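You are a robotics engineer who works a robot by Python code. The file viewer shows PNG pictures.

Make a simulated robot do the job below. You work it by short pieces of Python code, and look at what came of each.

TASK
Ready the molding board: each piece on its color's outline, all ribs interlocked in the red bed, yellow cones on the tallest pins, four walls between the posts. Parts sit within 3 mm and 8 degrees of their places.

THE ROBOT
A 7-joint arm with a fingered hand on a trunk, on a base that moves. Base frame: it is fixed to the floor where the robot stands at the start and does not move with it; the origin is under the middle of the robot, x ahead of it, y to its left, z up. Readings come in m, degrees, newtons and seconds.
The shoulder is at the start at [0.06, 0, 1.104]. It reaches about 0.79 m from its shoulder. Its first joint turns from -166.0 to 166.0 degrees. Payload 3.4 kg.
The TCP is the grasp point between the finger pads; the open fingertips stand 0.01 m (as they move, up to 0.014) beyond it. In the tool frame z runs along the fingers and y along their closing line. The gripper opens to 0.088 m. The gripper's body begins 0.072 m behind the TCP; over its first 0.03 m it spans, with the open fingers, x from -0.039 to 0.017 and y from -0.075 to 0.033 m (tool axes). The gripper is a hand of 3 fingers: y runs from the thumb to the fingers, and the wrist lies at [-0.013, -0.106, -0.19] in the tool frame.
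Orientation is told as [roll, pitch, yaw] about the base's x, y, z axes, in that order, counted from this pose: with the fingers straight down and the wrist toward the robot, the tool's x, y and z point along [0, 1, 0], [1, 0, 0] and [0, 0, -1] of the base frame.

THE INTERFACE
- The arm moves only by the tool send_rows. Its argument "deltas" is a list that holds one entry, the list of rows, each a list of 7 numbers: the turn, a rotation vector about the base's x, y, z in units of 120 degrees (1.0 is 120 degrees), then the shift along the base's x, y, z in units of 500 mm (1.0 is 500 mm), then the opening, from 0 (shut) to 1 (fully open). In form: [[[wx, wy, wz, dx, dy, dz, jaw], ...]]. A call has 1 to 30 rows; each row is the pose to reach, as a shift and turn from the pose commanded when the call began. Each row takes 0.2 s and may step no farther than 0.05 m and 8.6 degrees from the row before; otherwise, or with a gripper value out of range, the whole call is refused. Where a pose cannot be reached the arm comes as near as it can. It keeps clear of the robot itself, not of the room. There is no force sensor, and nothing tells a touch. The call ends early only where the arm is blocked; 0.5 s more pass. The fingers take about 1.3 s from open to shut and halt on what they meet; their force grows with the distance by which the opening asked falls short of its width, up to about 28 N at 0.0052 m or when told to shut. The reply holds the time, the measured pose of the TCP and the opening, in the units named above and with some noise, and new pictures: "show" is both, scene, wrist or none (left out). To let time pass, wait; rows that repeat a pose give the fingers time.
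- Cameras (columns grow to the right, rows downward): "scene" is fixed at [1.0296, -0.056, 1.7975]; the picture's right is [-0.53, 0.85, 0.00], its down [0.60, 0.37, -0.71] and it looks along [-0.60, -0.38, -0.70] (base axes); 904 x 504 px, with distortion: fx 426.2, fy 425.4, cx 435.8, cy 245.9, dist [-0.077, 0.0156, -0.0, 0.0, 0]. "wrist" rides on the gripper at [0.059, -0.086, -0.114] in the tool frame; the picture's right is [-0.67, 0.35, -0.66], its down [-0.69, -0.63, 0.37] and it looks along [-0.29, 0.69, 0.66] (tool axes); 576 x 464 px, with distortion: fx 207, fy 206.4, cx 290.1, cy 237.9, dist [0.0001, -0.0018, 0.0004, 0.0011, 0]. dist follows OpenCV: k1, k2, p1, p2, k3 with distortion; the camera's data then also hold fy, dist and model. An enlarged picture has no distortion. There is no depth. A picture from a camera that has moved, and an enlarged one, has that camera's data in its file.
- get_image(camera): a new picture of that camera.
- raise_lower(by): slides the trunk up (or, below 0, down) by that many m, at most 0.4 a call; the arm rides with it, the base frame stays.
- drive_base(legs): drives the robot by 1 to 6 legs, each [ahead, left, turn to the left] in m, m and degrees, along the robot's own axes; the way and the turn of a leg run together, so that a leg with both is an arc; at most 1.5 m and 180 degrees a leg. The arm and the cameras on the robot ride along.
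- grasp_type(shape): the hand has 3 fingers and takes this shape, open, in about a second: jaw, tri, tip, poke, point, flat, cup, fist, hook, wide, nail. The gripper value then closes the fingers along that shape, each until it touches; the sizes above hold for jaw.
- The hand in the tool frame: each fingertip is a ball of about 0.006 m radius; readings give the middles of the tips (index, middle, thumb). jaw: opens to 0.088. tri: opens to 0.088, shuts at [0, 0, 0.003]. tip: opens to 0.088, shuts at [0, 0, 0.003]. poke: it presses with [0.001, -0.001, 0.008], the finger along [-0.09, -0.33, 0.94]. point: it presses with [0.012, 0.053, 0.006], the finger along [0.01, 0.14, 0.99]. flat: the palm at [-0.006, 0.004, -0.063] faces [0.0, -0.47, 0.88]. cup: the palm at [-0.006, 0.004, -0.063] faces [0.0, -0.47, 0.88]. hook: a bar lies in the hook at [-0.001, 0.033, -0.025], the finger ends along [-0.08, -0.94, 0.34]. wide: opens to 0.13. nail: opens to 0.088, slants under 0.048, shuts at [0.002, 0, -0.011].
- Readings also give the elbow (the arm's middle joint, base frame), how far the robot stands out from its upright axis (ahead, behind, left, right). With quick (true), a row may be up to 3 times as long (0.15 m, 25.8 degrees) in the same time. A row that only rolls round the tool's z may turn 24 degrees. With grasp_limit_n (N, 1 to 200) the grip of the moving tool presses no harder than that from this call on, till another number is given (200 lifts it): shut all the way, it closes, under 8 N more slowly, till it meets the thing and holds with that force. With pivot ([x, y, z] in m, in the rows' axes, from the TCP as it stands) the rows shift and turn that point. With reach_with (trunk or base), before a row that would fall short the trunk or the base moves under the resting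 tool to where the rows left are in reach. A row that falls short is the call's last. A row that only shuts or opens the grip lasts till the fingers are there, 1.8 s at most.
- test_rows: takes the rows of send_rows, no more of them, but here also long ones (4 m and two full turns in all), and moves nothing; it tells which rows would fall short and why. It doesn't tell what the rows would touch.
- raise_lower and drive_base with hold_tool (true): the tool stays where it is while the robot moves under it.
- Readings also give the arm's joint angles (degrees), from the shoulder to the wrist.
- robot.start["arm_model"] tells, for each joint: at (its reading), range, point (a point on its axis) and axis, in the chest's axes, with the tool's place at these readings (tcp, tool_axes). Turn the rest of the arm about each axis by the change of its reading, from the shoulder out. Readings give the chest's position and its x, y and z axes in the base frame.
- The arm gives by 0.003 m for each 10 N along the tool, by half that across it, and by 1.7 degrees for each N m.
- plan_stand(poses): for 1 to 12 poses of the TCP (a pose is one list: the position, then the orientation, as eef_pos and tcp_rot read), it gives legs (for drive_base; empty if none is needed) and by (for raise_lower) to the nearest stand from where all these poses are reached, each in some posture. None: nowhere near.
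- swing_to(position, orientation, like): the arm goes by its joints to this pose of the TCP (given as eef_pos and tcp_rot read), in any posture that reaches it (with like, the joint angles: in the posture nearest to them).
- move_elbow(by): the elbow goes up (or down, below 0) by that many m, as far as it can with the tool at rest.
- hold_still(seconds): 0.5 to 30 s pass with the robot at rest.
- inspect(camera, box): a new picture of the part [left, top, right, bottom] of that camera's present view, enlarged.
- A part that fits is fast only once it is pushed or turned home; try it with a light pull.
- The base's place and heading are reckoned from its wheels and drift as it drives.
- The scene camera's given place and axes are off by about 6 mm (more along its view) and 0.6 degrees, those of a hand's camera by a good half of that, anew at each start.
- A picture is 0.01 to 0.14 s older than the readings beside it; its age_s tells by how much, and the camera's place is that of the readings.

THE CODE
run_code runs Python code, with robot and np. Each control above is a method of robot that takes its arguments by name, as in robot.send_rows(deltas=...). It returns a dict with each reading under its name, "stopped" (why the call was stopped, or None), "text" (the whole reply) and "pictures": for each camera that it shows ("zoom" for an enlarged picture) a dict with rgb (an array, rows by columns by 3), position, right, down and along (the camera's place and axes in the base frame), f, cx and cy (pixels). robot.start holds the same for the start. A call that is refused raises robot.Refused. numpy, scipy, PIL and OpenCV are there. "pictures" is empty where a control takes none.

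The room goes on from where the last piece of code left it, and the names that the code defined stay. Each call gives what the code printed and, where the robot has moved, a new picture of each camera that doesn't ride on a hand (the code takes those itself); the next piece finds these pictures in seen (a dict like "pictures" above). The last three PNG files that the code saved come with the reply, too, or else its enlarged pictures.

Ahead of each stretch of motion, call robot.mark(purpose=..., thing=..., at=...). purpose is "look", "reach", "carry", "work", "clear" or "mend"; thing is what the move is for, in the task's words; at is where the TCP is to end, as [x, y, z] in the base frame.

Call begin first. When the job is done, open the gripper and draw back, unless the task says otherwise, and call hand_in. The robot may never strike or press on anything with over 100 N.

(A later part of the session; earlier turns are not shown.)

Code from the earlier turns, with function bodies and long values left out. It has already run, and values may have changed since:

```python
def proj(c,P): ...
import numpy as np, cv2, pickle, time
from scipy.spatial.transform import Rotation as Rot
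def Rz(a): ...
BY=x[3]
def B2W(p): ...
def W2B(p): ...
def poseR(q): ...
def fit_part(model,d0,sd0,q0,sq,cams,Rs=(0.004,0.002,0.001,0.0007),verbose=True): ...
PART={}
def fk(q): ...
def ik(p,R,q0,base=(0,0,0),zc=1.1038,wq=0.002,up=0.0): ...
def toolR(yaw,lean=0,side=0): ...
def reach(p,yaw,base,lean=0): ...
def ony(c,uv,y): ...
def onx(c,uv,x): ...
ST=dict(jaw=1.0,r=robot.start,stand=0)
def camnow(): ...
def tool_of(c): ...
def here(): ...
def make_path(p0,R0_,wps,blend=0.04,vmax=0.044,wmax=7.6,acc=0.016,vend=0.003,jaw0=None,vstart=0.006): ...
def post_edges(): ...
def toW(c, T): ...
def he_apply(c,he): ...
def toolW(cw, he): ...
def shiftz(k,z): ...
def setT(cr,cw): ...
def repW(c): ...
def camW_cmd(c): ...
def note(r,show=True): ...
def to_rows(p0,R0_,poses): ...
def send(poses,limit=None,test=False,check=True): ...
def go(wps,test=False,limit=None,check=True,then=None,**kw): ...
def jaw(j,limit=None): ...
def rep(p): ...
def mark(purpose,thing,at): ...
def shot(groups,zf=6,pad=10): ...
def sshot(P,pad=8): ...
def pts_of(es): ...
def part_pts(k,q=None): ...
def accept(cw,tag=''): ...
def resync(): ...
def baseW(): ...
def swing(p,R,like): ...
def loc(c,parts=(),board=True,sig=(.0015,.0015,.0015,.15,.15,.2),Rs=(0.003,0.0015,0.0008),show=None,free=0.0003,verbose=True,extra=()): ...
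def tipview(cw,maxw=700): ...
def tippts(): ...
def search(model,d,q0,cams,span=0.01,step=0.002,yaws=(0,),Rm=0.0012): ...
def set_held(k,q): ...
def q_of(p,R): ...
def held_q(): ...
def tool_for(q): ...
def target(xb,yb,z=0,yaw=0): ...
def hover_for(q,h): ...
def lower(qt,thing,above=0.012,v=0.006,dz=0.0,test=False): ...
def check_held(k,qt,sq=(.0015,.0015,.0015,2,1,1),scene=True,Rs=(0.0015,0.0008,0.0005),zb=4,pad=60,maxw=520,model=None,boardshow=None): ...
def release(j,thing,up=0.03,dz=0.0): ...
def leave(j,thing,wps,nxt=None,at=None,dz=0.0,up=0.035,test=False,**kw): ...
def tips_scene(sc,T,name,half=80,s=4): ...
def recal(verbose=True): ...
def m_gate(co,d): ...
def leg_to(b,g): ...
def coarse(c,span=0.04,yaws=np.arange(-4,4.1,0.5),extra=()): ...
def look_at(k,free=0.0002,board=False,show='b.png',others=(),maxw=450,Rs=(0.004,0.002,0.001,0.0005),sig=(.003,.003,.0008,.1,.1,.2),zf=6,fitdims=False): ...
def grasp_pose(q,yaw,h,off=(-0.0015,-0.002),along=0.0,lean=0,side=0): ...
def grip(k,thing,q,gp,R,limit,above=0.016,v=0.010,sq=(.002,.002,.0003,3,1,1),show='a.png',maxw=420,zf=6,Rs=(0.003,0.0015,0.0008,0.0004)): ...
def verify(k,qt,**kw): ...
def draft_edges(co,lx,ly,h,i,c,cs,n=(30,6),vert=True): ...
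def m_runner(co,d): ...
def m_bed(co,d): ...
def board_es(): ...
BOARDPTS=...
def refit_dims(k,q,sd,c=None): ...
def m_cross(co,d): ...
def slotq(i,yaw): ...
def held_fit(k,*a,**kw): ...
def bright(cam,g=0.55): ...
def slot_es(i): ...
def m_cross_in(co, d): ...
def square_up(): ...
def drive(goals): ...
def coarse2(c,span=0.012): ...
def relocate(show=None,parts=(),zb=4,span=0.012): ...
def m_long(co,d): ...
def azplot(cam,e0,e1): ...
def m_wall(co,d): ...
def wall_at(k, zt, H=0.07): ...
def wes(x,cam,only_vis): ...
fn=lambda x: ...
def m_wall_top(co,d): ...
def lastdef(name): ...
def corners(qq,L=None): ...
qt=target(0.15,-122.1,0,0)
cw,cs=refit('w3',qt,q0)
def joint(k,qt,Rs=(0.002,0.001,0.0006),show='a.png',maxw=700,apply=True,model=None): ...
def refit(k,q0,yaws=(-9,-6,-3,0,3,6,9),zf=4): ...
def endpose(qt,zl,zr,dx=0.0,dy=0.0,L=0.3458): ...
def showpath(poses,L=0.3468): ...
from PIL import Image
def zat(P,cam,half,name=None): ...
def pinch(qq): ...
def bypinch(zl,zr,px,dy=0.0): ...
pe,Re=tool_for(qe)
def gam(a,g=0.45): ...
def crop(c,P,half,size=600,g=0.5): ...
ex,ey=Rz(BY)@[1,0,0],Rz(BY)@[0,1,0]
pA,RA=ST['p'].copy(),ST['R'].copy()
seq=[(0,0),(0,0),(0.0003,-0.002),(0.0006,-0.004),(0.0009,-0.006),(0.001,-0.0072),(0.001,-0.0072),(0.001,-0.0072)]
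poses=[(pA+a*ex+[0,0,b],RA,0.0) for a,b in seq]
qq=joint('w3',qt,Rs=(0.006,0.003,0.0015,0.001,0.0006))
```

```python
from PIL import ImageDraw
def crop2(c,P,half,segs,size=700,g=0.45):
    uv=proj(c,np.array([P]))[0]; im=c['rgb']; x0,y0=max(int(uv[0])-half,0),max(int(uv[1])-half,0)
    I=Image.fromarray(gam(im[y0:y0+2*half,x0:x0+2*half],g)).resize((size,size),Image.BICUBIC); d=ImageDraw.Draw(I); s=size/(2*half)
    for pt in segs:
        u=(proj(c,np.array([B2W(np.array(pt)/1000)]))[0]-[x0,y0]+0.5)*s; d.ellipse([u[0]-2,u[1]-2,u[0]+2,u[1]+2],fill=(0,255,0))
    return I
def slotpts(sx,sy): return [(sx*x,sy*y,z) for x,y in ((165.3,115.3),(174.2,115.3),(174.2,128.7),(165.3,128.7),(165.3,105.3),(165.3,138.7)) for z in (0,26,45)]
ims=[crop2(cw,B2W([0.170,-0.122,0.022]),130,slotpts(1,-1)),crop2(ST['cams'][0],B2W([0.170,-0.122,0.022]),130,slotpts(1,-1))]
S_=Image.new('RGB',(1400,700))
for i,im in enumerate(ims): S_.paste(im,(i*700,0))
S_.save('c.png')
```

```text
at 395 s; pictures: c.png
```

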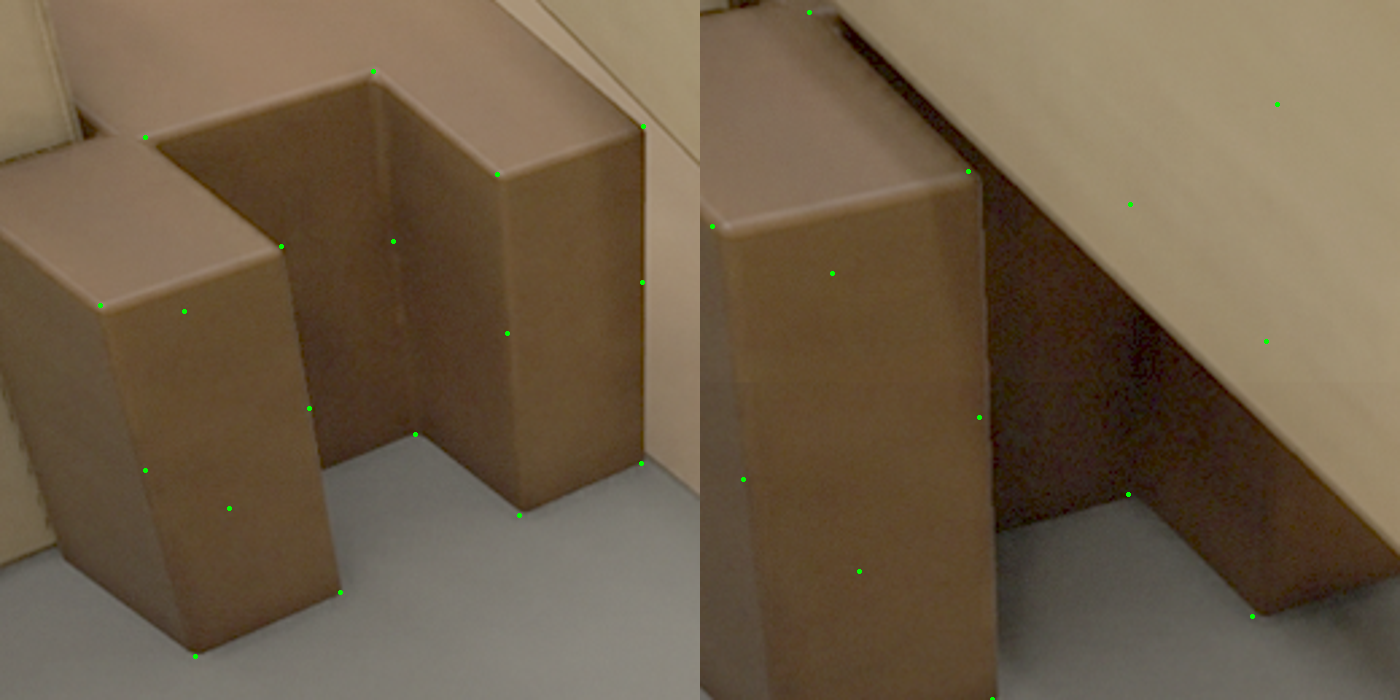

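```python
qw=qq.copy()
pA,RA=ST['p'].copy(),ST['R'].copy()
ST['p']=B2W(np.array([131.7,-122.3,65.4])/1000)
pU=B2W(np.array([131.8,-122.9,75.6])/1000)
R=toolR(BY-90)
gp=qw[:3]+poseR(qw)@[-0.132,0,0.0595]-R@[-0.001,-0.0005,0]+Rz(BY)@[-0.0005,-0.0003,0]
print(np.round(W2B(gp)*1000,1))
poses=[((ST['p']+pU)/2,RA,0.0),(pU,RA,0.0),(pU,RA,0.26)]+make_path(pU,RA,[(pU+Rz(BY)@[-0.04,0,0.005],None,0.26,0.035),(gp,R,0.26,0.035)],jaw0=0.26,vstart=0.006,vend=0.004,blend=0.015)
mark('mend','wall',gp)
send(poses)
ST['hp']=ST['R'].T@(qw[:3]-ST['p']); ST['hR']=ST['R'].T@poseR(qw)
qq=joint('w3',qt,Rs=(0.004,0.002,0.001,0.0006)); pinch(qq)
print(ST['r']['fingertips'], ST['r']['width'], np.round(W2B(ST['p'])*1000,1))
```

```text
[-133.4 -122.    66.9]
Traceback (most recent call last):
  File "code174", line 10, in <module>
    send(poses)
    ~~~~^^^^^^^
RuntimeError: would fall short: row 12, 13 (row 12: the arm is stretched; short by 0.013 m and 0.0 degrees; no clear posture reaches the last pose from here; it does with the base 0.0 m ahead and -0.1 to the left; it does with the tool turned by [-22.0, 21.0, 0.0] degrees about the base axes; with reach_with the robot looks for a place from which the rows are in reach)
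fingertips at the last pose, as now bent (base frame): [[-0.207, -0.649, 0.946], [-0.221, -0.649, 0.947], [-0.213, -0.631, 0.948]]
at 395 s; pictures: scene
```

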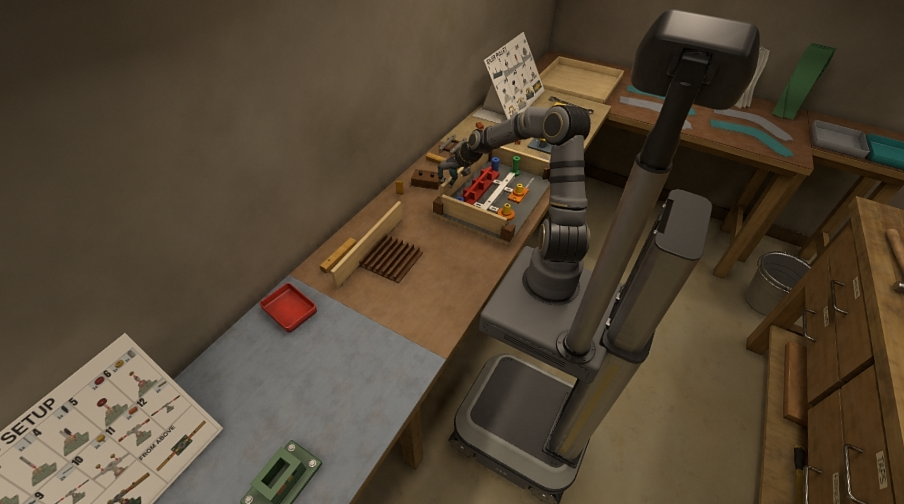

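```python
def plan_left(xw,ang):
    R=Rot.from_rotvec(np.radians(ang)*ey).as_matrix()@toolR(BY-90)
    gp=qw[:3]+poseR(qw)@[xw,0,0.0590]-R@[-0.001,-0.0005,0]+Rz(BY)@[-0.0005,-0.0003,0]
    poses=[((ST['p']+pU)/2,RA,0.0),(pU,RA,0.0),(pU,RA,0.26)]+make_path(pU,RA,[(pU+Rz(BY)@[-0.04,0,0.005],None,0.26,0.035),(gp,R,0.26,0.035)],jaw0=0.26,vstart=0.006,vend=0.004,blend=0.015)
    return poses,gp,R
for xw,ang in ((-0.12,0),(-0.10,0),(-0.12,10),(-0.12,15),(-0.132,15)):
    poses,gp,R=plan_left(xw,ang)
    # also ask for 15 mm of margin further out
    print(xw,ang,end=' '); send(poses+[(gp+[-0.010,-0.010,0],R,0.26)],test=True)
```

```text
-0.12 0 13 rows; would fall short: row 12, 13 (row 12: the arm is stretched; short by 0.011 m and 0.0 degrees; no clear posture reaches the last pose from here; it does with the base 0.0 m ahead and -0.1 to the left; it does with the tool turned by [-22.0, 21.0, 0.0] degrees about the base axes; with reach_with the robot looks for a place from which the rows are in reach)
-0.1 0 13 rows; would fall short: row 13 (row 13: the arm is stretched; short by 0.007 m and 0.0 degrees; no clear posture reaches the last pose from here; it does with the base 0.1 m ahead and 0.0 to the left; it does with the tool turned by [-11.0, 10.0, 0.0] degrees about the base axes; with reach_with the robot looks for a place from which the rows are in reach)
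-0.12 10 13 rows; every row is in reach
-0.12 15 13 rows; every row is in reach
-0.132 15 14 rows; every row is in reach
at 395 s; pictures: scene
```

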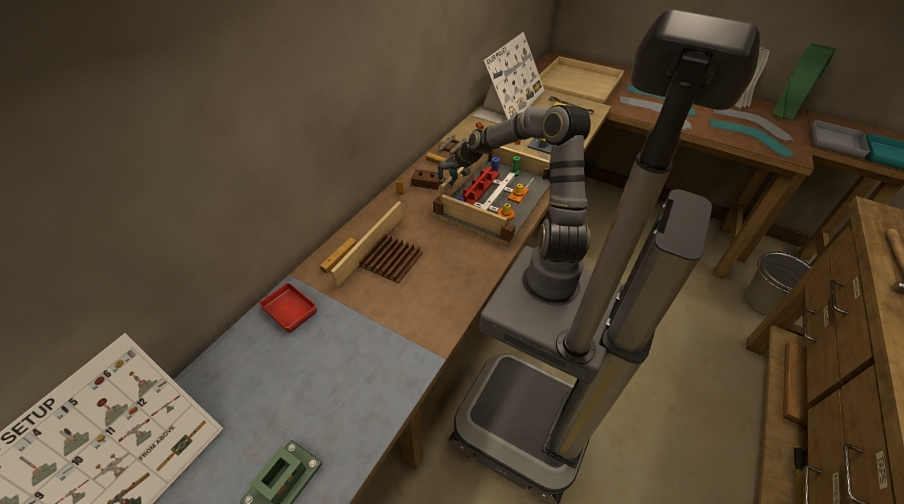

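```python
poses,gp,R=plan_left(-0.122,17)
mark('mend','wall',gp)
send(poses)
ST['hp']=ST['R'].T@(qw[:3]-ST['p']); ST['hR']=ST['R'].T@poseR(qw)
qq=joint('w3',qt,Rs=(0.004,0.002,0.001,0.0006)); pinch(qq)
print(ST['r']['fingertips'], ST['r']['width'], np.round(W2B(ST['p'])*1000,1))
```

```text
t 398.7 est [-0.2081 -0.6161  0.9497] [-17.    0.  -89.1] | cam-est [-1.5  0.2 -0.4] eef-est [-1.4  1.2  0.9] rot [ 0.4  -0.33  0.06] w 0.0225 q [ 65  60  28  54  -2  36 -62] 
  edges 175/1184, median |res| 0.05 mm, inl 159
  edges 170/271, median |res| 0.07 mm, inl 157
   wrist [-1.21 -0.27  1.78] [ 0.28 -0.28  0.05] scene [-0.28  0.06  0.15]
   seen - est [-0.69  0.1   0.93] mm [ 0.28 -0.28  0.05]
   in tool [135.76   0.38  13.05] pose [-0.0826 -0.6141  0.8991  0.8638 -0.4194 -3.7949]
   off target (board axes) mm [ 2.    0.21 16.15] yaw -0.01 tilt [-0.42 -3.79] sd [0.4  0.16 0.27 0.03 0.06 0.04]
   bottom ends [[-170.3, -121.9, 4.7], [174.6, -121.9, 27.6]]
   pinch level x,y,z [  -1.69 -121.47   74.02]
[[0.0056, 0.0172, 0.0026], [-0.009, 0.0162, 0.0025], [-0.0003, -0.0184, 0.0027]] 0.0225 [-124.1 -121.9   67.7]
at 399 s; pictures: scene, a.png
```

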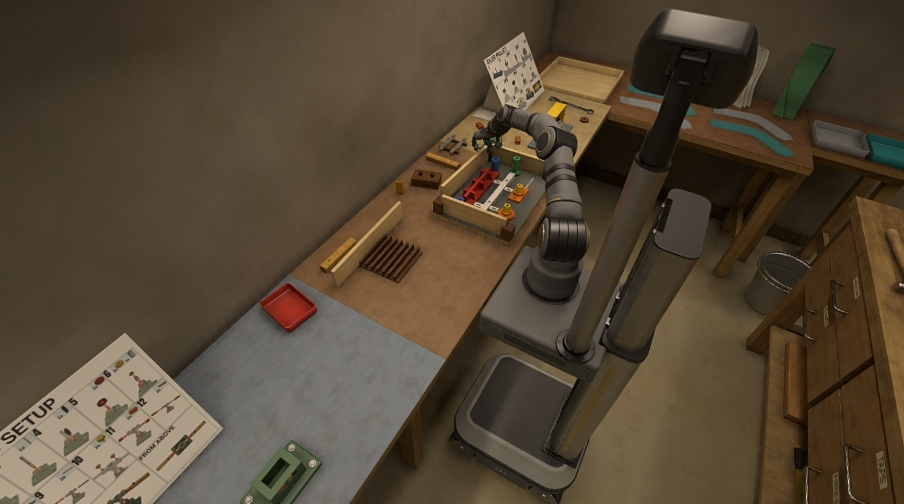

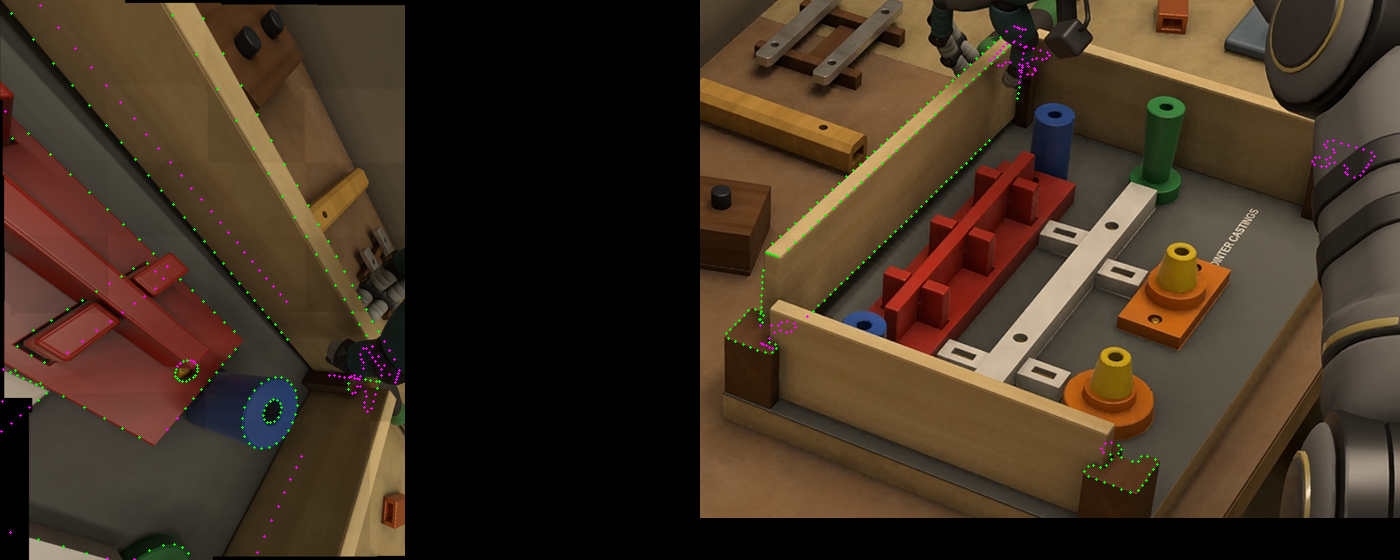

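```python
qw=qq.copy()
p0,R0w=ST['p'].copy(),ST['R'].copy()
p1=p0-0.0006*ex+[0,0,0.007]
mark('mend','wall',p1)
poses=[(p0,R0w,0.0)]+make_path(p0,R0w,[(p1,R0w,0.0,0.0025)],jaw0=0.0,vstart=0.002,vend=0.0015)
send(poses,limit=20)
def search(k,cands,zf=4):
    P=PART[k]; pts=np.vstack([part_pts(k,q) for q in cands]); cw=shot([(pts,zf)],pad=14); cs=sshot(pts,16); res=[]
    for q in cands:
        qq,dd,sd,Ms,ce=fit_part(P['m'],P['d'],np.zeros(len(P['d'])),q,(.002,.001,.003,0.3,1,2),[cs],Rs=(0.004,0.002,0.001,0.0006),verbose=False)
        res.append((float(np.prod(sd[:6])),qq))
    res.sort(key=lambda r:r[0])
    for r in res[:2]: print('   %.2e'%r[0],end=''); corners(r[1])
    return res[0][1]
qq=search('w3',[endpose(qt,a/1000,b/1000) for a in (4.7,11) for b in (27,21,15,9,3)])
set_held('w3',qq)
qq=joint('w3',qt,Rs=(0.006,0.003,0.0015,0.001,0.0006)); pinch(qq)
print(ST['r']['fingertips'], ST['r']['width'], np.round(W2B(ST['p'])*1000,1))
```

```text
t 400.6 est [-0.2094 -0.616   0.9576] [-16.7   0.3 -89.1] | cam-est [ 0.3  0.5 -7.9] eef-est [ 0.8  0.8 -5.9] rot [ 0.37 -0.32  0.25] w 0.005 q [ 65  60  28  53  -2  36 -62] 
   1.00e-13   bottom ends [[-172.9, -124.8, 0.1], [172.0, -123.6, 24.4]]
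   1.01e-13   bottom ends [[-172.5, -124.7, 0.4], [172.4, -123.4, 24.7]]
   in tool [136.98   2.77  24.03] pose [-0.0851 -0.6164  0.8952  1.0729 -0.1547 -4.0217]
  edges 162/1184, median |res| 0.07 mm, inl 133
  edges 177/271, median |res| 0.06 mm, inl 154
   wrist [ 0.61 -0.66 -5.72] [ 0.12 -0.23  0.23] scene [-0.48  0.01 -0.07]
   seen - est [ 1.31 -0.8  -6.25] mm [ 0.12 -0.23  0.23]
   in tool [132.54   2.37  19.26] pose [-0.0865 -0.6163  0.8953  0.8922 -0.2235 -3.8331]
   off target (board axes) mm [-1.95 -2.   12.36] yaw 0.02 tilt [-0.22 -3.83] sd [0.5  0.23 0.37 0.03 0.06 0.04]
   bottom ends [[-174.3, -124.2, 0.8], [170.7, -124.0, 23.9]]
   pinch level x,y,z [  -5.67 -123.87   70.23]
[[0.0021, 0.0088, 0.0027], [-0.0101, 0.0085, 0.0039], [-0.0002, -0.0102, 0.0014]] 0.005 [-123.4 -122.7   68.4]
at 401 s; pictures: scene, a.png
```

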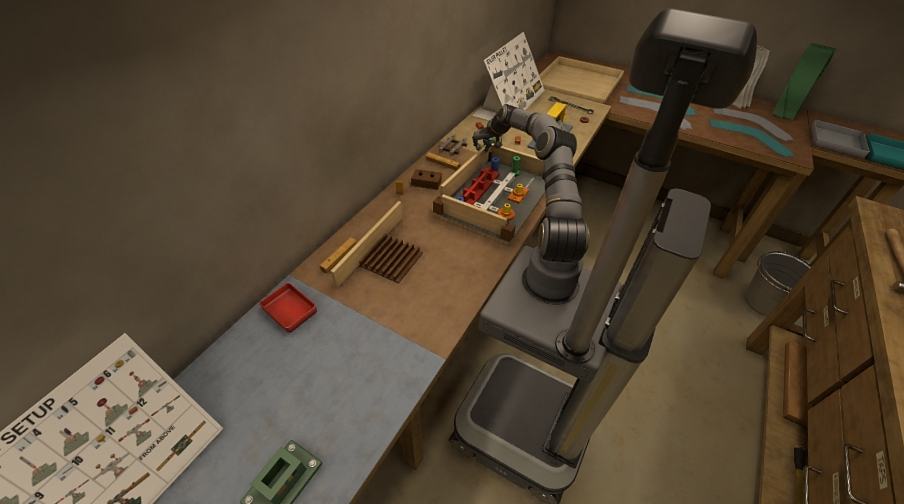

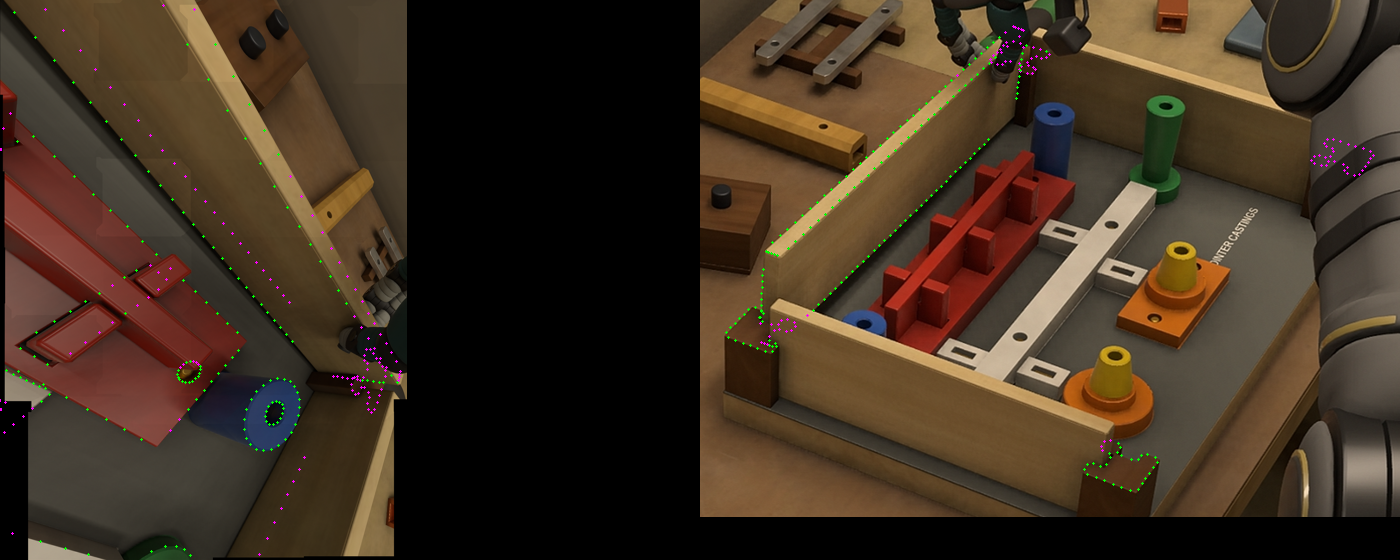

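```python
pA,RA=ST['p'].copy(),ST['R'].copy()
seq=[(0.001,0),(0.0025,0),(0.004,0.001),(0.0048,0.0025),(0.005,0.0035),(0.005,0.0035),(0.005,0.0035)]
poses=[(pA+a*ex+[0,0,b],RA,0.0) for a,b in seq]
mark('mend','wall',poses[-1][0])
send(poses,limit=200)
def scene_top():
    z=robot.inspect(camera='scene',box=[420,130,570,230])['pictures']['zoom']['rgb']; Image.fromarray(z).save('c.png')
scene_top()
print(ST['r']['fingertips'], ST['r']['width'])
```

```text
t 402.4 est [-0.2031 -0.6167  0.9549] [-16.5   0.4 -88.8] | cam-est [-1.6  0.2  6.7] eef-est [-2.4  0.8  7.6] rot [-0.19  0.44 -0.17] w 0.0039 q [ 66  58  28  56  -2  36 -62] 
[[0.0051, 0.0077, 0.0034], [-0.0111, 0.0089, 0.0033], [0.0015, -0.0103, 0.0019]] 0.0039
at 402 s; pictures: scene, c.png
```

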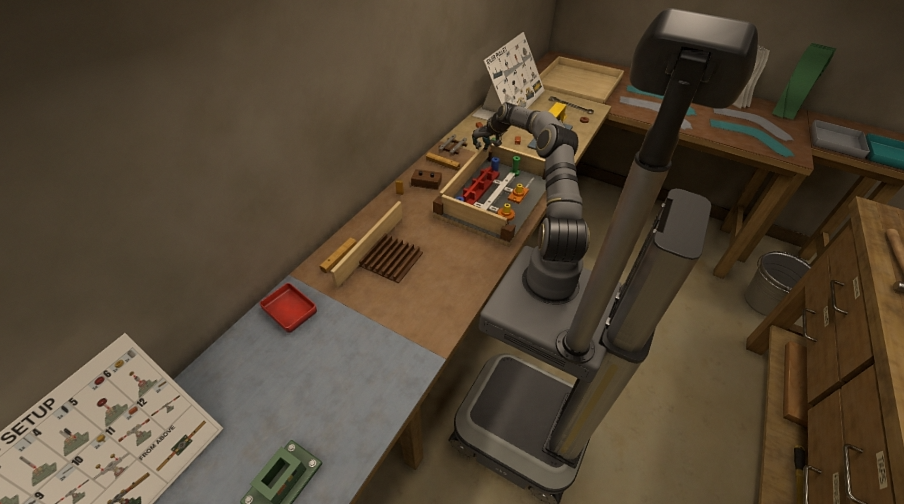

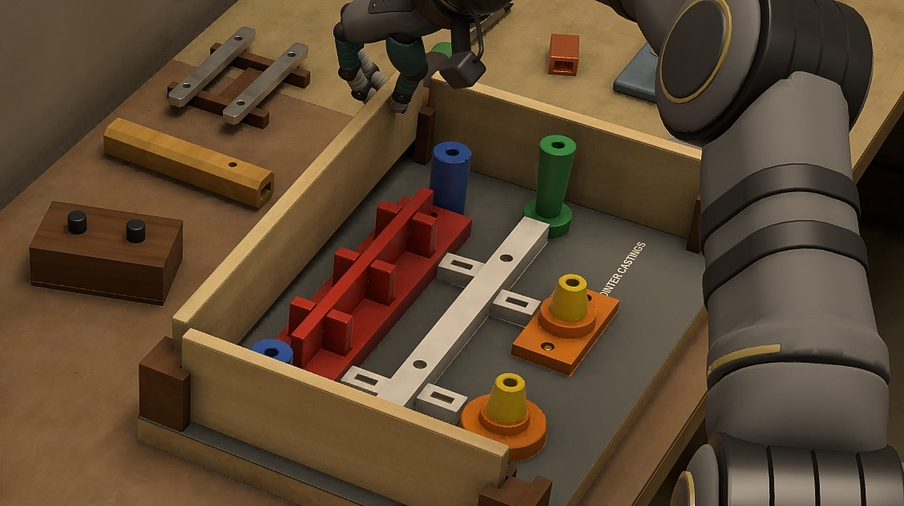

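```python
ST['p']=ST['p']+[-0.002,0,0.007]
set_held('w3',endpose(qt,0.017,0.0008,dx=-0.001))
qq=joint('w3',qt,Rs=(0.006,0.003,0.0015,0.001,0.0006)); pinch(qq)
print(ST['r']['fingertips'], ST['r']['width'], np.round(W2B(ST['p'])*1000,1))
```

```text
in tool [134.54   0.49  33.24] pose [-0.0856 -0.6143  0.8918  0.8739  0.      2.6852]
  edges 198/1184, median |res| 0.06 mm, inl 182
  edges 167/271, median |res| 0.08 mm, inl 146
   wrist [ 0.86 -0.13 -1.16] [-0.15  0.29 -0.01] scene [-0.36  0.03  0.04]
   seen - est [ 0.39 -0.34 -0.51] mm [-0.15  0.29 -0.01]
   in tool [134.03  -0.5   29.23] pose [-0.0849 -0.6139  0.8947  0.805  -0.0595  2.8216]
   off target (board axes) mm [-0.31  0.42 11.77] yaw -0.07 tilt [-0.06  2.82] sd [0.38 0.16 0.25 0.03 0.06 0.04]
   bottom ends [[-172.8, -121.5, 20.3], [172.5, -121.9, 3.3]]
   pinch level x,y,z [   2.69 -121.62   69.7 ]
[[0.0051, 0.0077, 0.0034], [-0.0111, 0.0089, 0.0033], [0.0015, -0.0103, 0.0019]] 0.0039 [-120.  -123.    78.4]
at 402 s; pictures: a.png
```

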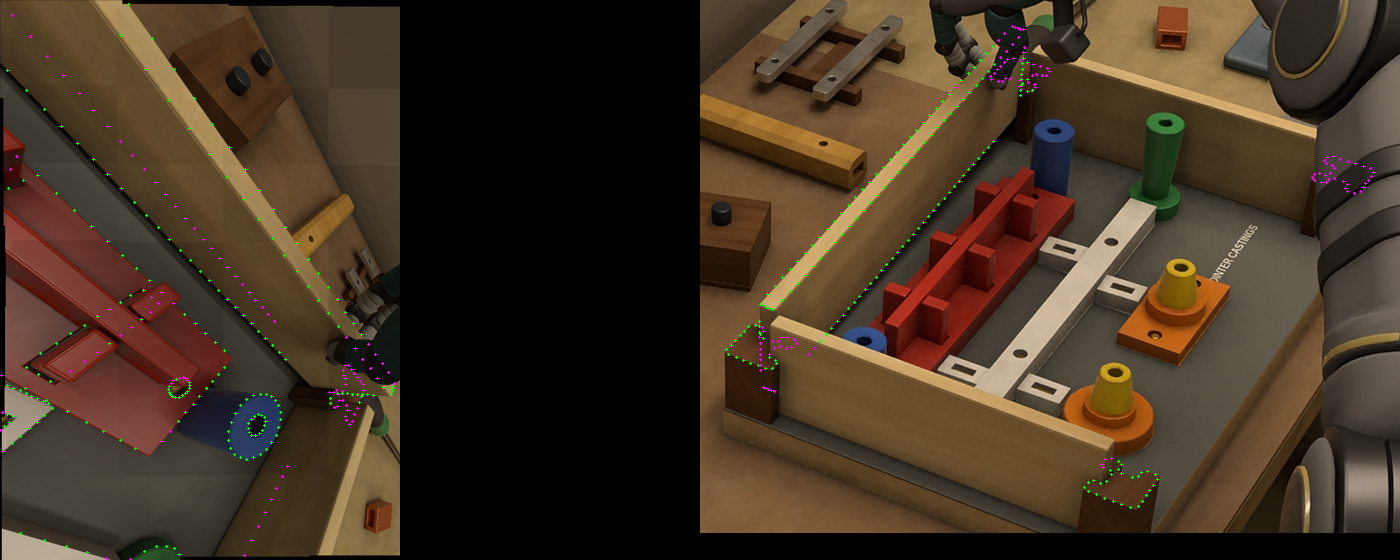

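```python
p0,R0w=ST['p'].copy(),ST['R'].copy()
R1=Rot.from_rotvec(np.radians(-2.8)*ey).as_matrix()@R0w
p1=p0+[0,0,-0.004]; p2=p0-0.0019*ex+[0,0,-0.0177]
mark('carry','wall',p2)
go([(p1,None,None,0.003),(p2,R1,None,0.004)],blend=0.001,vstart=0.002,vend=0.002)
set_held('w3',endpose(qt,0.0008,0.0008,dx=0.0003))
qq=joint('w3',qt,Rs=(0.006,0.003,0.0015,0.001,0.0006)); pinch(qq)
print(ST['r']['fingertips'], ST['r']['width'], np.round(W2B(ST['p'])*1000,1))
```

```text
t 404.2 est [-0.2066 -0.6171  0.9437] [-14.    0.2 -88.9] | cam-est [-0.2  2.   1. ] eef-est [-0.1  1.9  2.4] rot [ 0.13  0.19 -0.4 ] w 0.0038 q [ 65  62  28  51  -2  38 -62] 
   in tool [133.25  -0.09  28.61] pose [-0.0843 -0.6143  0.8837  0.8739  0.      0.    ]
  edges 186/1184, median |res| 0.06 mm, inl 171
  edges 168/271, median |res| 0.10 mm, inl 142
   wrist [ 0.58 -0.06  0.8 ] [-0.07 -0.09 -0.23] scene [-0.27  0.07  0.11]
   seen - est [0.39 0.15 0.77] mm [-0.07 -0.09 -0.23]
   in tool [134.73  -0.8   28.49] pose [-0.0823 -0.614   0.8845  0.8621 -0.5546 -0.1499]
   off target (board axes) mm [2.25 0.3  1.53] yaw -0.01 tilt [-0.55 -0.15] sd [0.41 0.18 0.29 0.03 0.07 0.04]
   bottom ends [[-170.5, -121.8, 1.1], [175.3, -121.8, 2.0]]
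   pinch level x,y,z [   2.25 -121.24   59.52]
[[0.0051, 0.0077, 0.0034], [-0.0108, 0.0086, 0.0032], [0.0015, -0.0103, 0.0019]] 0.0038 [-121.6 -122.9   61.5]
at 404 s; pictures: scene, a.png
```

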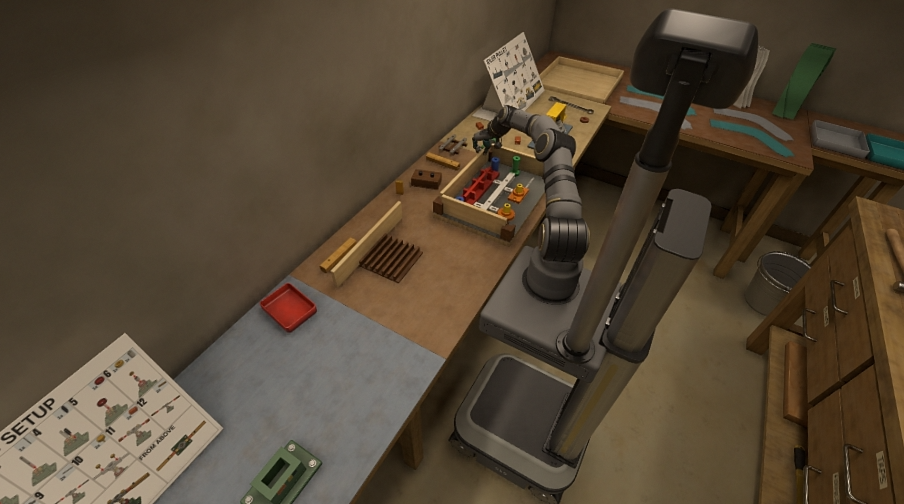

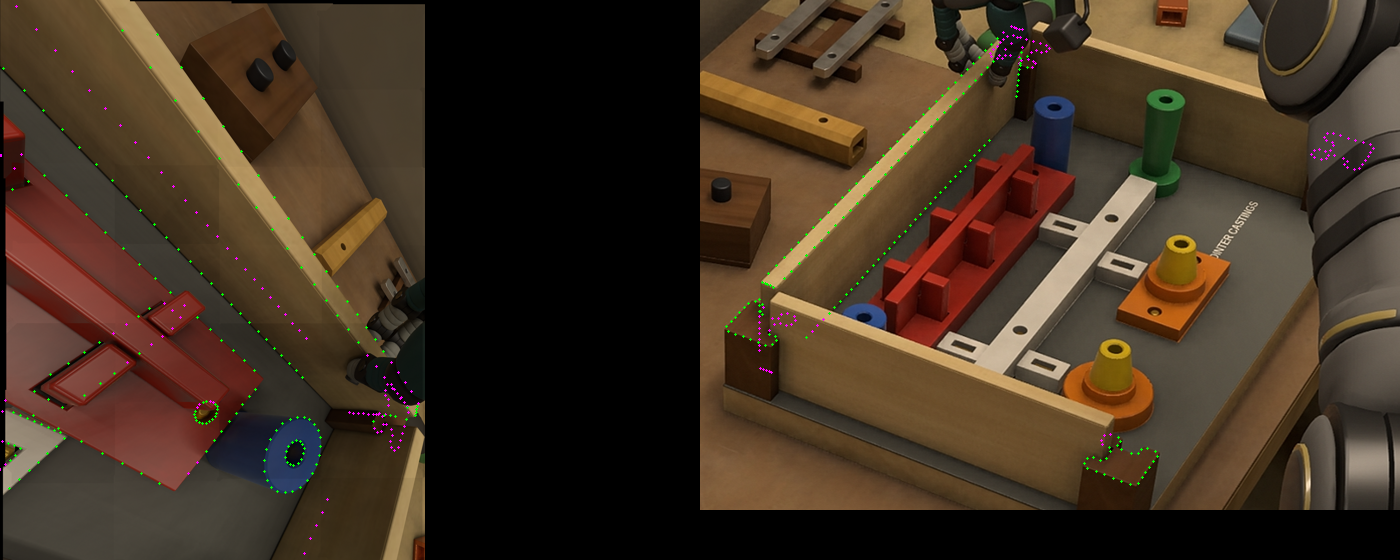

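```python
PART['w3']['noref']=True
leave(0.26,'wall',None,up=0.042)
set_held('w3',endpose(qt,0.0006,0.0006,dx=0.0))
qq=joint('w3',qt,Rs=(0.004,0.002,0.001,0.0006))
ST['p']=ST['p']+[0,0,0.001]
```

```text
t 406.4 est [-0.2063 -0.6169  0.9864] [-13.9   0.2 -89.1] | cam-est [-0.4  1.9 -1.9] eef-est [-0.5  1.4 -1.6] rot [ 0.3   0.04 -0.23] w 0.0225 q [ 64  59  28  49  -1  44 -60] 
   in tool [142.84  -0.38  70.71] pose [-0.0846 -0.6143  0.8835  0.8739  0.      0.    ]
  edges 218/1184, median |res| 0.08 mm, inl 183
  edges 170/271, median |res| 0.11 mm, inl 140
   wrist [ 0.08  0.58 -1.5 ] [ 0.2   0.   -0.13] scene [-0.17  0.09  0.22]
   seen - est [-0.12  1.1  -1.8 ] mm [ 0.2   0.   -0.13]
   in tool [144.72   0.1   66.71] pose [-0.0819 -0.6136  0.8852  0.823  -0.8156 -0.0878]
   off target (board axes) mm [2.69 0.68 2.24] yaw -0.05 tilt [-0.82 -0.09] sd [0.48 0.21 0.4  0.03 0.07 0.04]
   bottom ends [[-170.0, -121.3, 2.0], [175.7, -121.6, 2.5]]
at 406 s; pictures: scene, a.png
```

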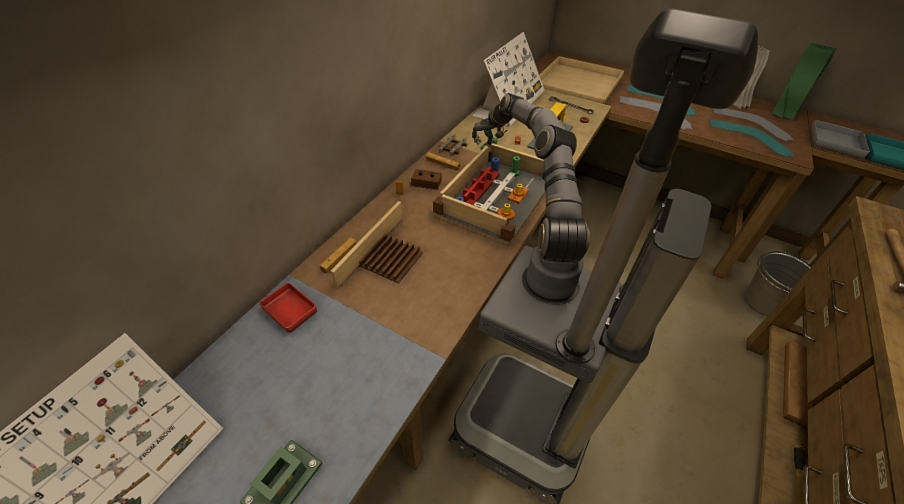

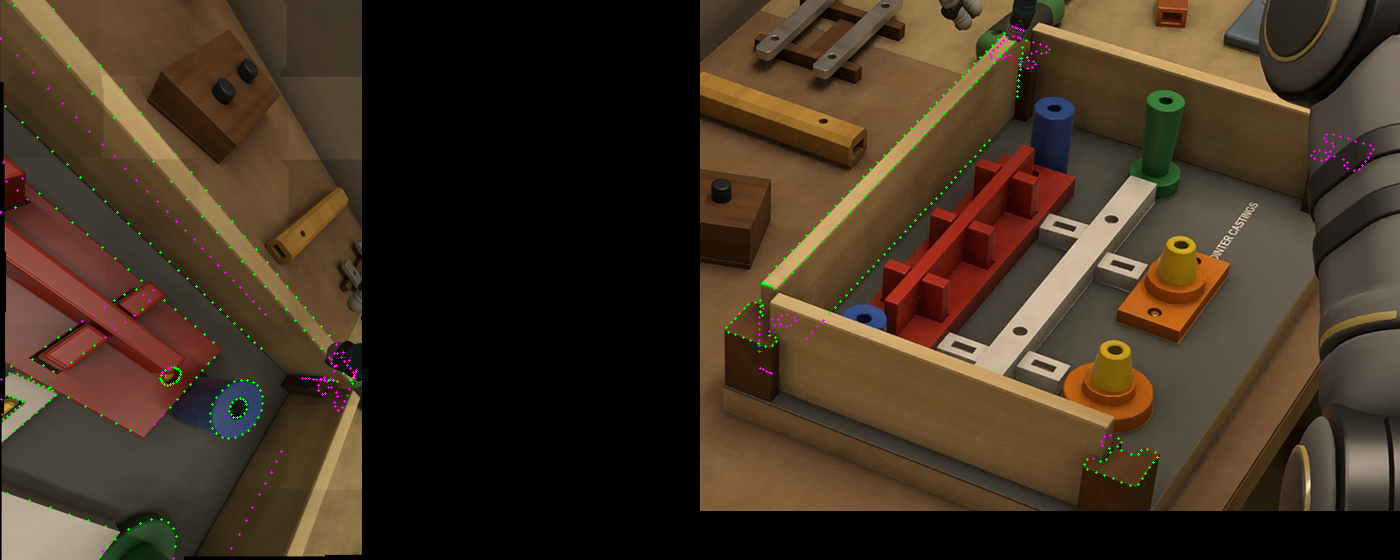

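```python
PART['w3']['q']=endpose(qt,0.0005,0.0005)[:4]; PART['w3']['done']=True; ST['held']=None
q=PART['w4']['q']
gp,R=grasp_pose(q,q[3]-90,0.0615,off=(-0.001,-0.0005))
mark('reach','wall',gp)
go([(np.array([-0.13,-0.628,1.01]),None,0.25),(gp+[-0.05,0.008,0.07],None,0.25),(gp+[0,0,0.04],R,0.25)],blend=0.04,vstart=0.012)
PART['w4']['m']=m_wall_top
q=look_at('w4',zf=4,maxw=800,Rs=(0.006,0.003,0.0015,0.0007))
qq,sd=held_fit('w4',[ST['lastc']],np.r_[q[:4],0,0],(.003,.003,.003,1,0.5,0.5),Rs=(0.003,0.0015,0.0007),show=None)
top=qq[:3]+poseR(qq)@[0,0,0.0615]; print(np.round(qq,4),top,q[:3]+[0,0,0.0615])
```

```text
t 410.6 est [ 0.3519 -0.7053  0.9673] [  0.    0.  -86.9] | cam-est [-0.3 -0.2 -1. ] eef-est [-0.8  1.8  0.1] rot [-0.01  0.1   0.06] w 0.0224 q [ -7  30   4  95 -20  18  24] 
  edges 86/102, median |res| 0.04 mm, inl 86
   w4 seen - expected [ 1.31 -0.58  1.78 -0.01]
  edges 87/102, median |res| 0.04 mm, inl 87
[ 0.3523 -0.7056  0.8677  3.124  -0.2506  0.0179] [ 0.3523 -0.7053  0.9292] [ 0.3522 -0.7054  0.929 ]
at 411 s; pictures: scene, b.png
```

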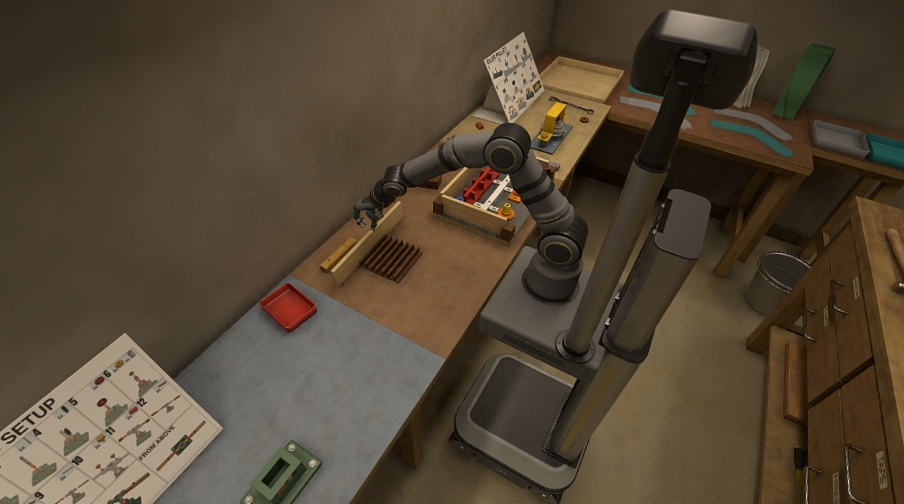

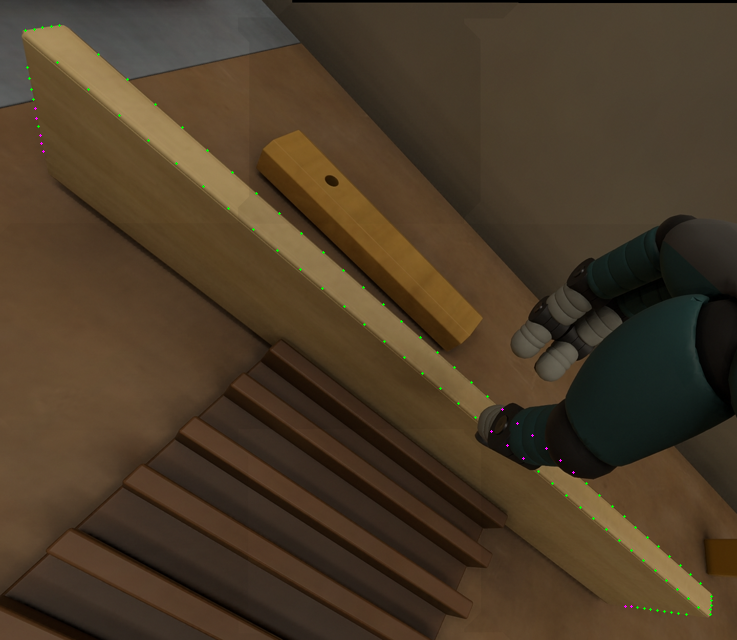

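```python
q=np.r_[top-[0,0,0.0615],qq[3]]
gp,R=grasp_pose(q,q[3]-90,0.0590,off=(-0.0005,-0.0005))
qq=grip('w4','wall',q,gp,R,10,above=0.023,sq=(.002,.002,.001,2,3,1),zf=4,Rs=(0.006,0.003,0.0015,0.0007),maxw=700)
square_up(); PART['w4']['m']=m_wall
qt=target(0.15,121.9,0,0)
ph,Rh=hover_for(qt,0.078)
p=ST['p'].copy(); R=ST['R'].copy()
wps=[(p+[0,0,0.04],R,None,0.014),(p+[-0.005,0.005,0.118],R,None,0.03),(np.array([0.08,-0.50,1.055]),None,None,0.04),(np.r_[ph[:2],1.05],Rh,None,0.035),(ph,Rh,None,0.012)]
poses=go(wps,blend=0.025,vstart=0.005,vend=0.004,test=True)
for P_ in poses: print(np.round(P_[0],3), end=' ')
for h in (0.03,0.0): go([(*hover_for(qt,h),None)],test=True)
```

```text
t 413.3 est [ 0.3528 -0.7058  0.9267] [  0.    0.  -86.9] | cam-est [-1.6  0.6 -1. ] eef-est [-0.8  0.4 -0. ] rot [ 0.05  0.04 -0.1 ] w 0.0065 q [-10  36   0  96 -22  13  27] 
   tips [[0.0072, 0.008, 0.0028], [-0.0095, 0.0093, 0.005], [-0.0002, -0.0114, 0.0025]]
  edges 90/102, median |res| 0.04 mm, inl 83
   in tool [-1.24 -1.04 58.71] pose [ 0.3515 -0.7048  0.868   3.0747 -0.5225 -0.0873]
23 rows; every row is in reach
[ 0.353 -0.706  0.938] [ 0.353 -0.706  0.952] [ 0.352 -0.705  0.966] [ 0.352 -0.704  0.987] [ 0.35  -0.703  1.016] [ 0.34  -0.695  1.042] [ 0.31  -0.672  1.046] [ 0.278 -0.648  1.047] [ 0.246 -0.625  1.049] [ 0.214 -0.601  1.05 ] [ 0.183 -0.577  1.051] [ 0.151 -0.553  1.052] [ 0.119 -0.529  1.053] [ 0.088 -0.506  1.055] [ 0.06  -0.484  1.054] [ 0.032 -0.463  1.054] [ 0.005 -0.442  1.053] [-0.023 -0.421  1.052] [-0.05  -0.4    1.051] [-0.074 -0.381  1.049] [-0.084 -0.374  1.041] [-0.087 -0.372  1.03 ] [-0.087 -0.372  1.02 ] 15 rows; every row is in reach
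15 rows; every row is in reach
at 413 s; pictures: scene, a.png
```

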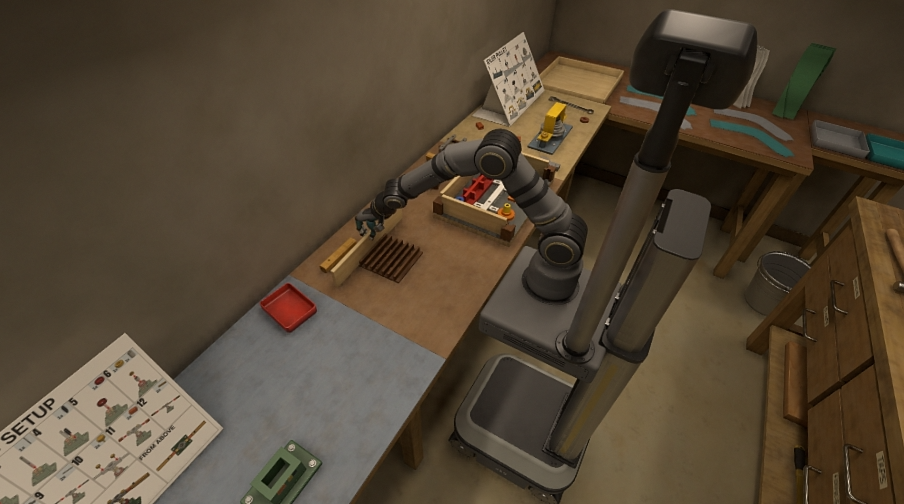

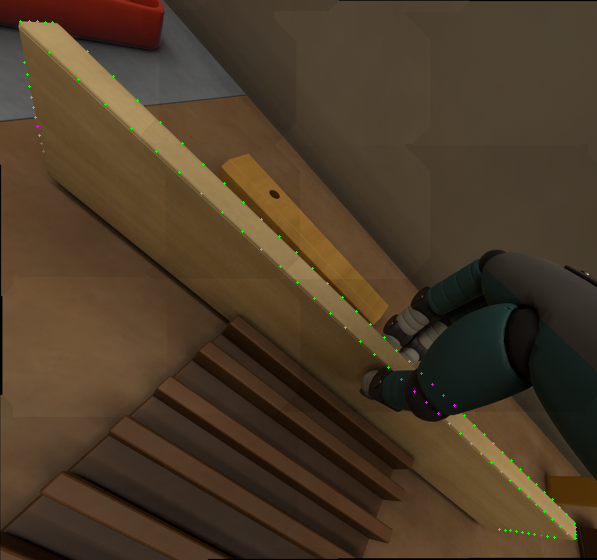

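```python
mark('carry','wall',tool_for(qt)[0])
go(wps,blend=0.025,vstart=0.005,vend=0.004)
print(ST['r']['fingertips'], ST['r']['width'])
c=shot([(BOARDPTS,4),part_pts('w4',held_q())]); cwb=loc(c,show='b.png'); accept(cwb,'board')
refit('w4',np.r_[qt[:2],qt[2]+0.076,qt[3],0,0],yaws=(-6,-3,0,3,6))
qq=joint('w4',qt); pinch(qq)
```

```text
t 419.2 est [-0.087  -0.3716  1.0196] [ -0.    0.3 -89.1] | cam-est [0.1 0.9 0. ] eef-est [-0.3  0.8  0.4] rot [-0.08 -0.22  0.25] w 0.0039 q [  57   13  -20  111   49   59 -105] 
[[0.0057, 0.0093, 0.004], [-0.0103, 0.0088, 0.003], [0.0011, -0.0102, 0.0025]] 0.0039
  edges 285/1046, median |res| 0.14 mm, inl 244
   cam [-1.01  0.55 -0.32] [-0.1  -0.03  0.2 ] sd [0.3  0.13 0.17] [0.04 0.05 0.03] {}
   seen - est [-0.66  0.16 -0.21] mm [-0.1  -0.03  0.2 ]
   start 0 3.02e-18 [-0.0905 -0.3698  0.9598 -4.3128 -0.1083  1.0364]
   start -3 3.15e-18 [-0.0905 -0.3698  0.9598 -4.3141 -0.1082  1.0388]
   start -6 3.16e-18 [-0.0905 -0.3698  0.9598 -4.3141 -0.1081  1.0388]
   in tool [-2.79 -1.5  59.66] pose [-0.0905 -0.3698  0.9598 -4.3128 -0.1083  1.0364]
  edges 407/1184, median |res| 0.11 mm, inl 353
  edges 179/271, median |res| 0.08 mm, inl 137
   wrist [-0.29  0.02  0.18] [ 0.03 -0.04  0.02] scene [-0.35 -0.06  0.03]
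   seen - est [-0.18  0.07  0.09] mm [ 0.03 -0.04  0.02]
   in tool [-2.7  -1.47 59.63] pose [-0.0905 -0.3698  0.9599 -4.3266 -0.1096  1.0273]
   off target (board axes) mm [-2.23  0.6  76.96] yaw -5.20 tilt [-0.11  1.03] sd [0.09 0.06 0.09 0.01 0.05 0.03]
   bottom ends [[-174.2, 138.2, 80.1], [170.1, 106.8, 73.9]]
   pinch level x,y,z [ -1.03 122.51 134.95]
at 419 s; pictures: scene, b.png, a.png
```

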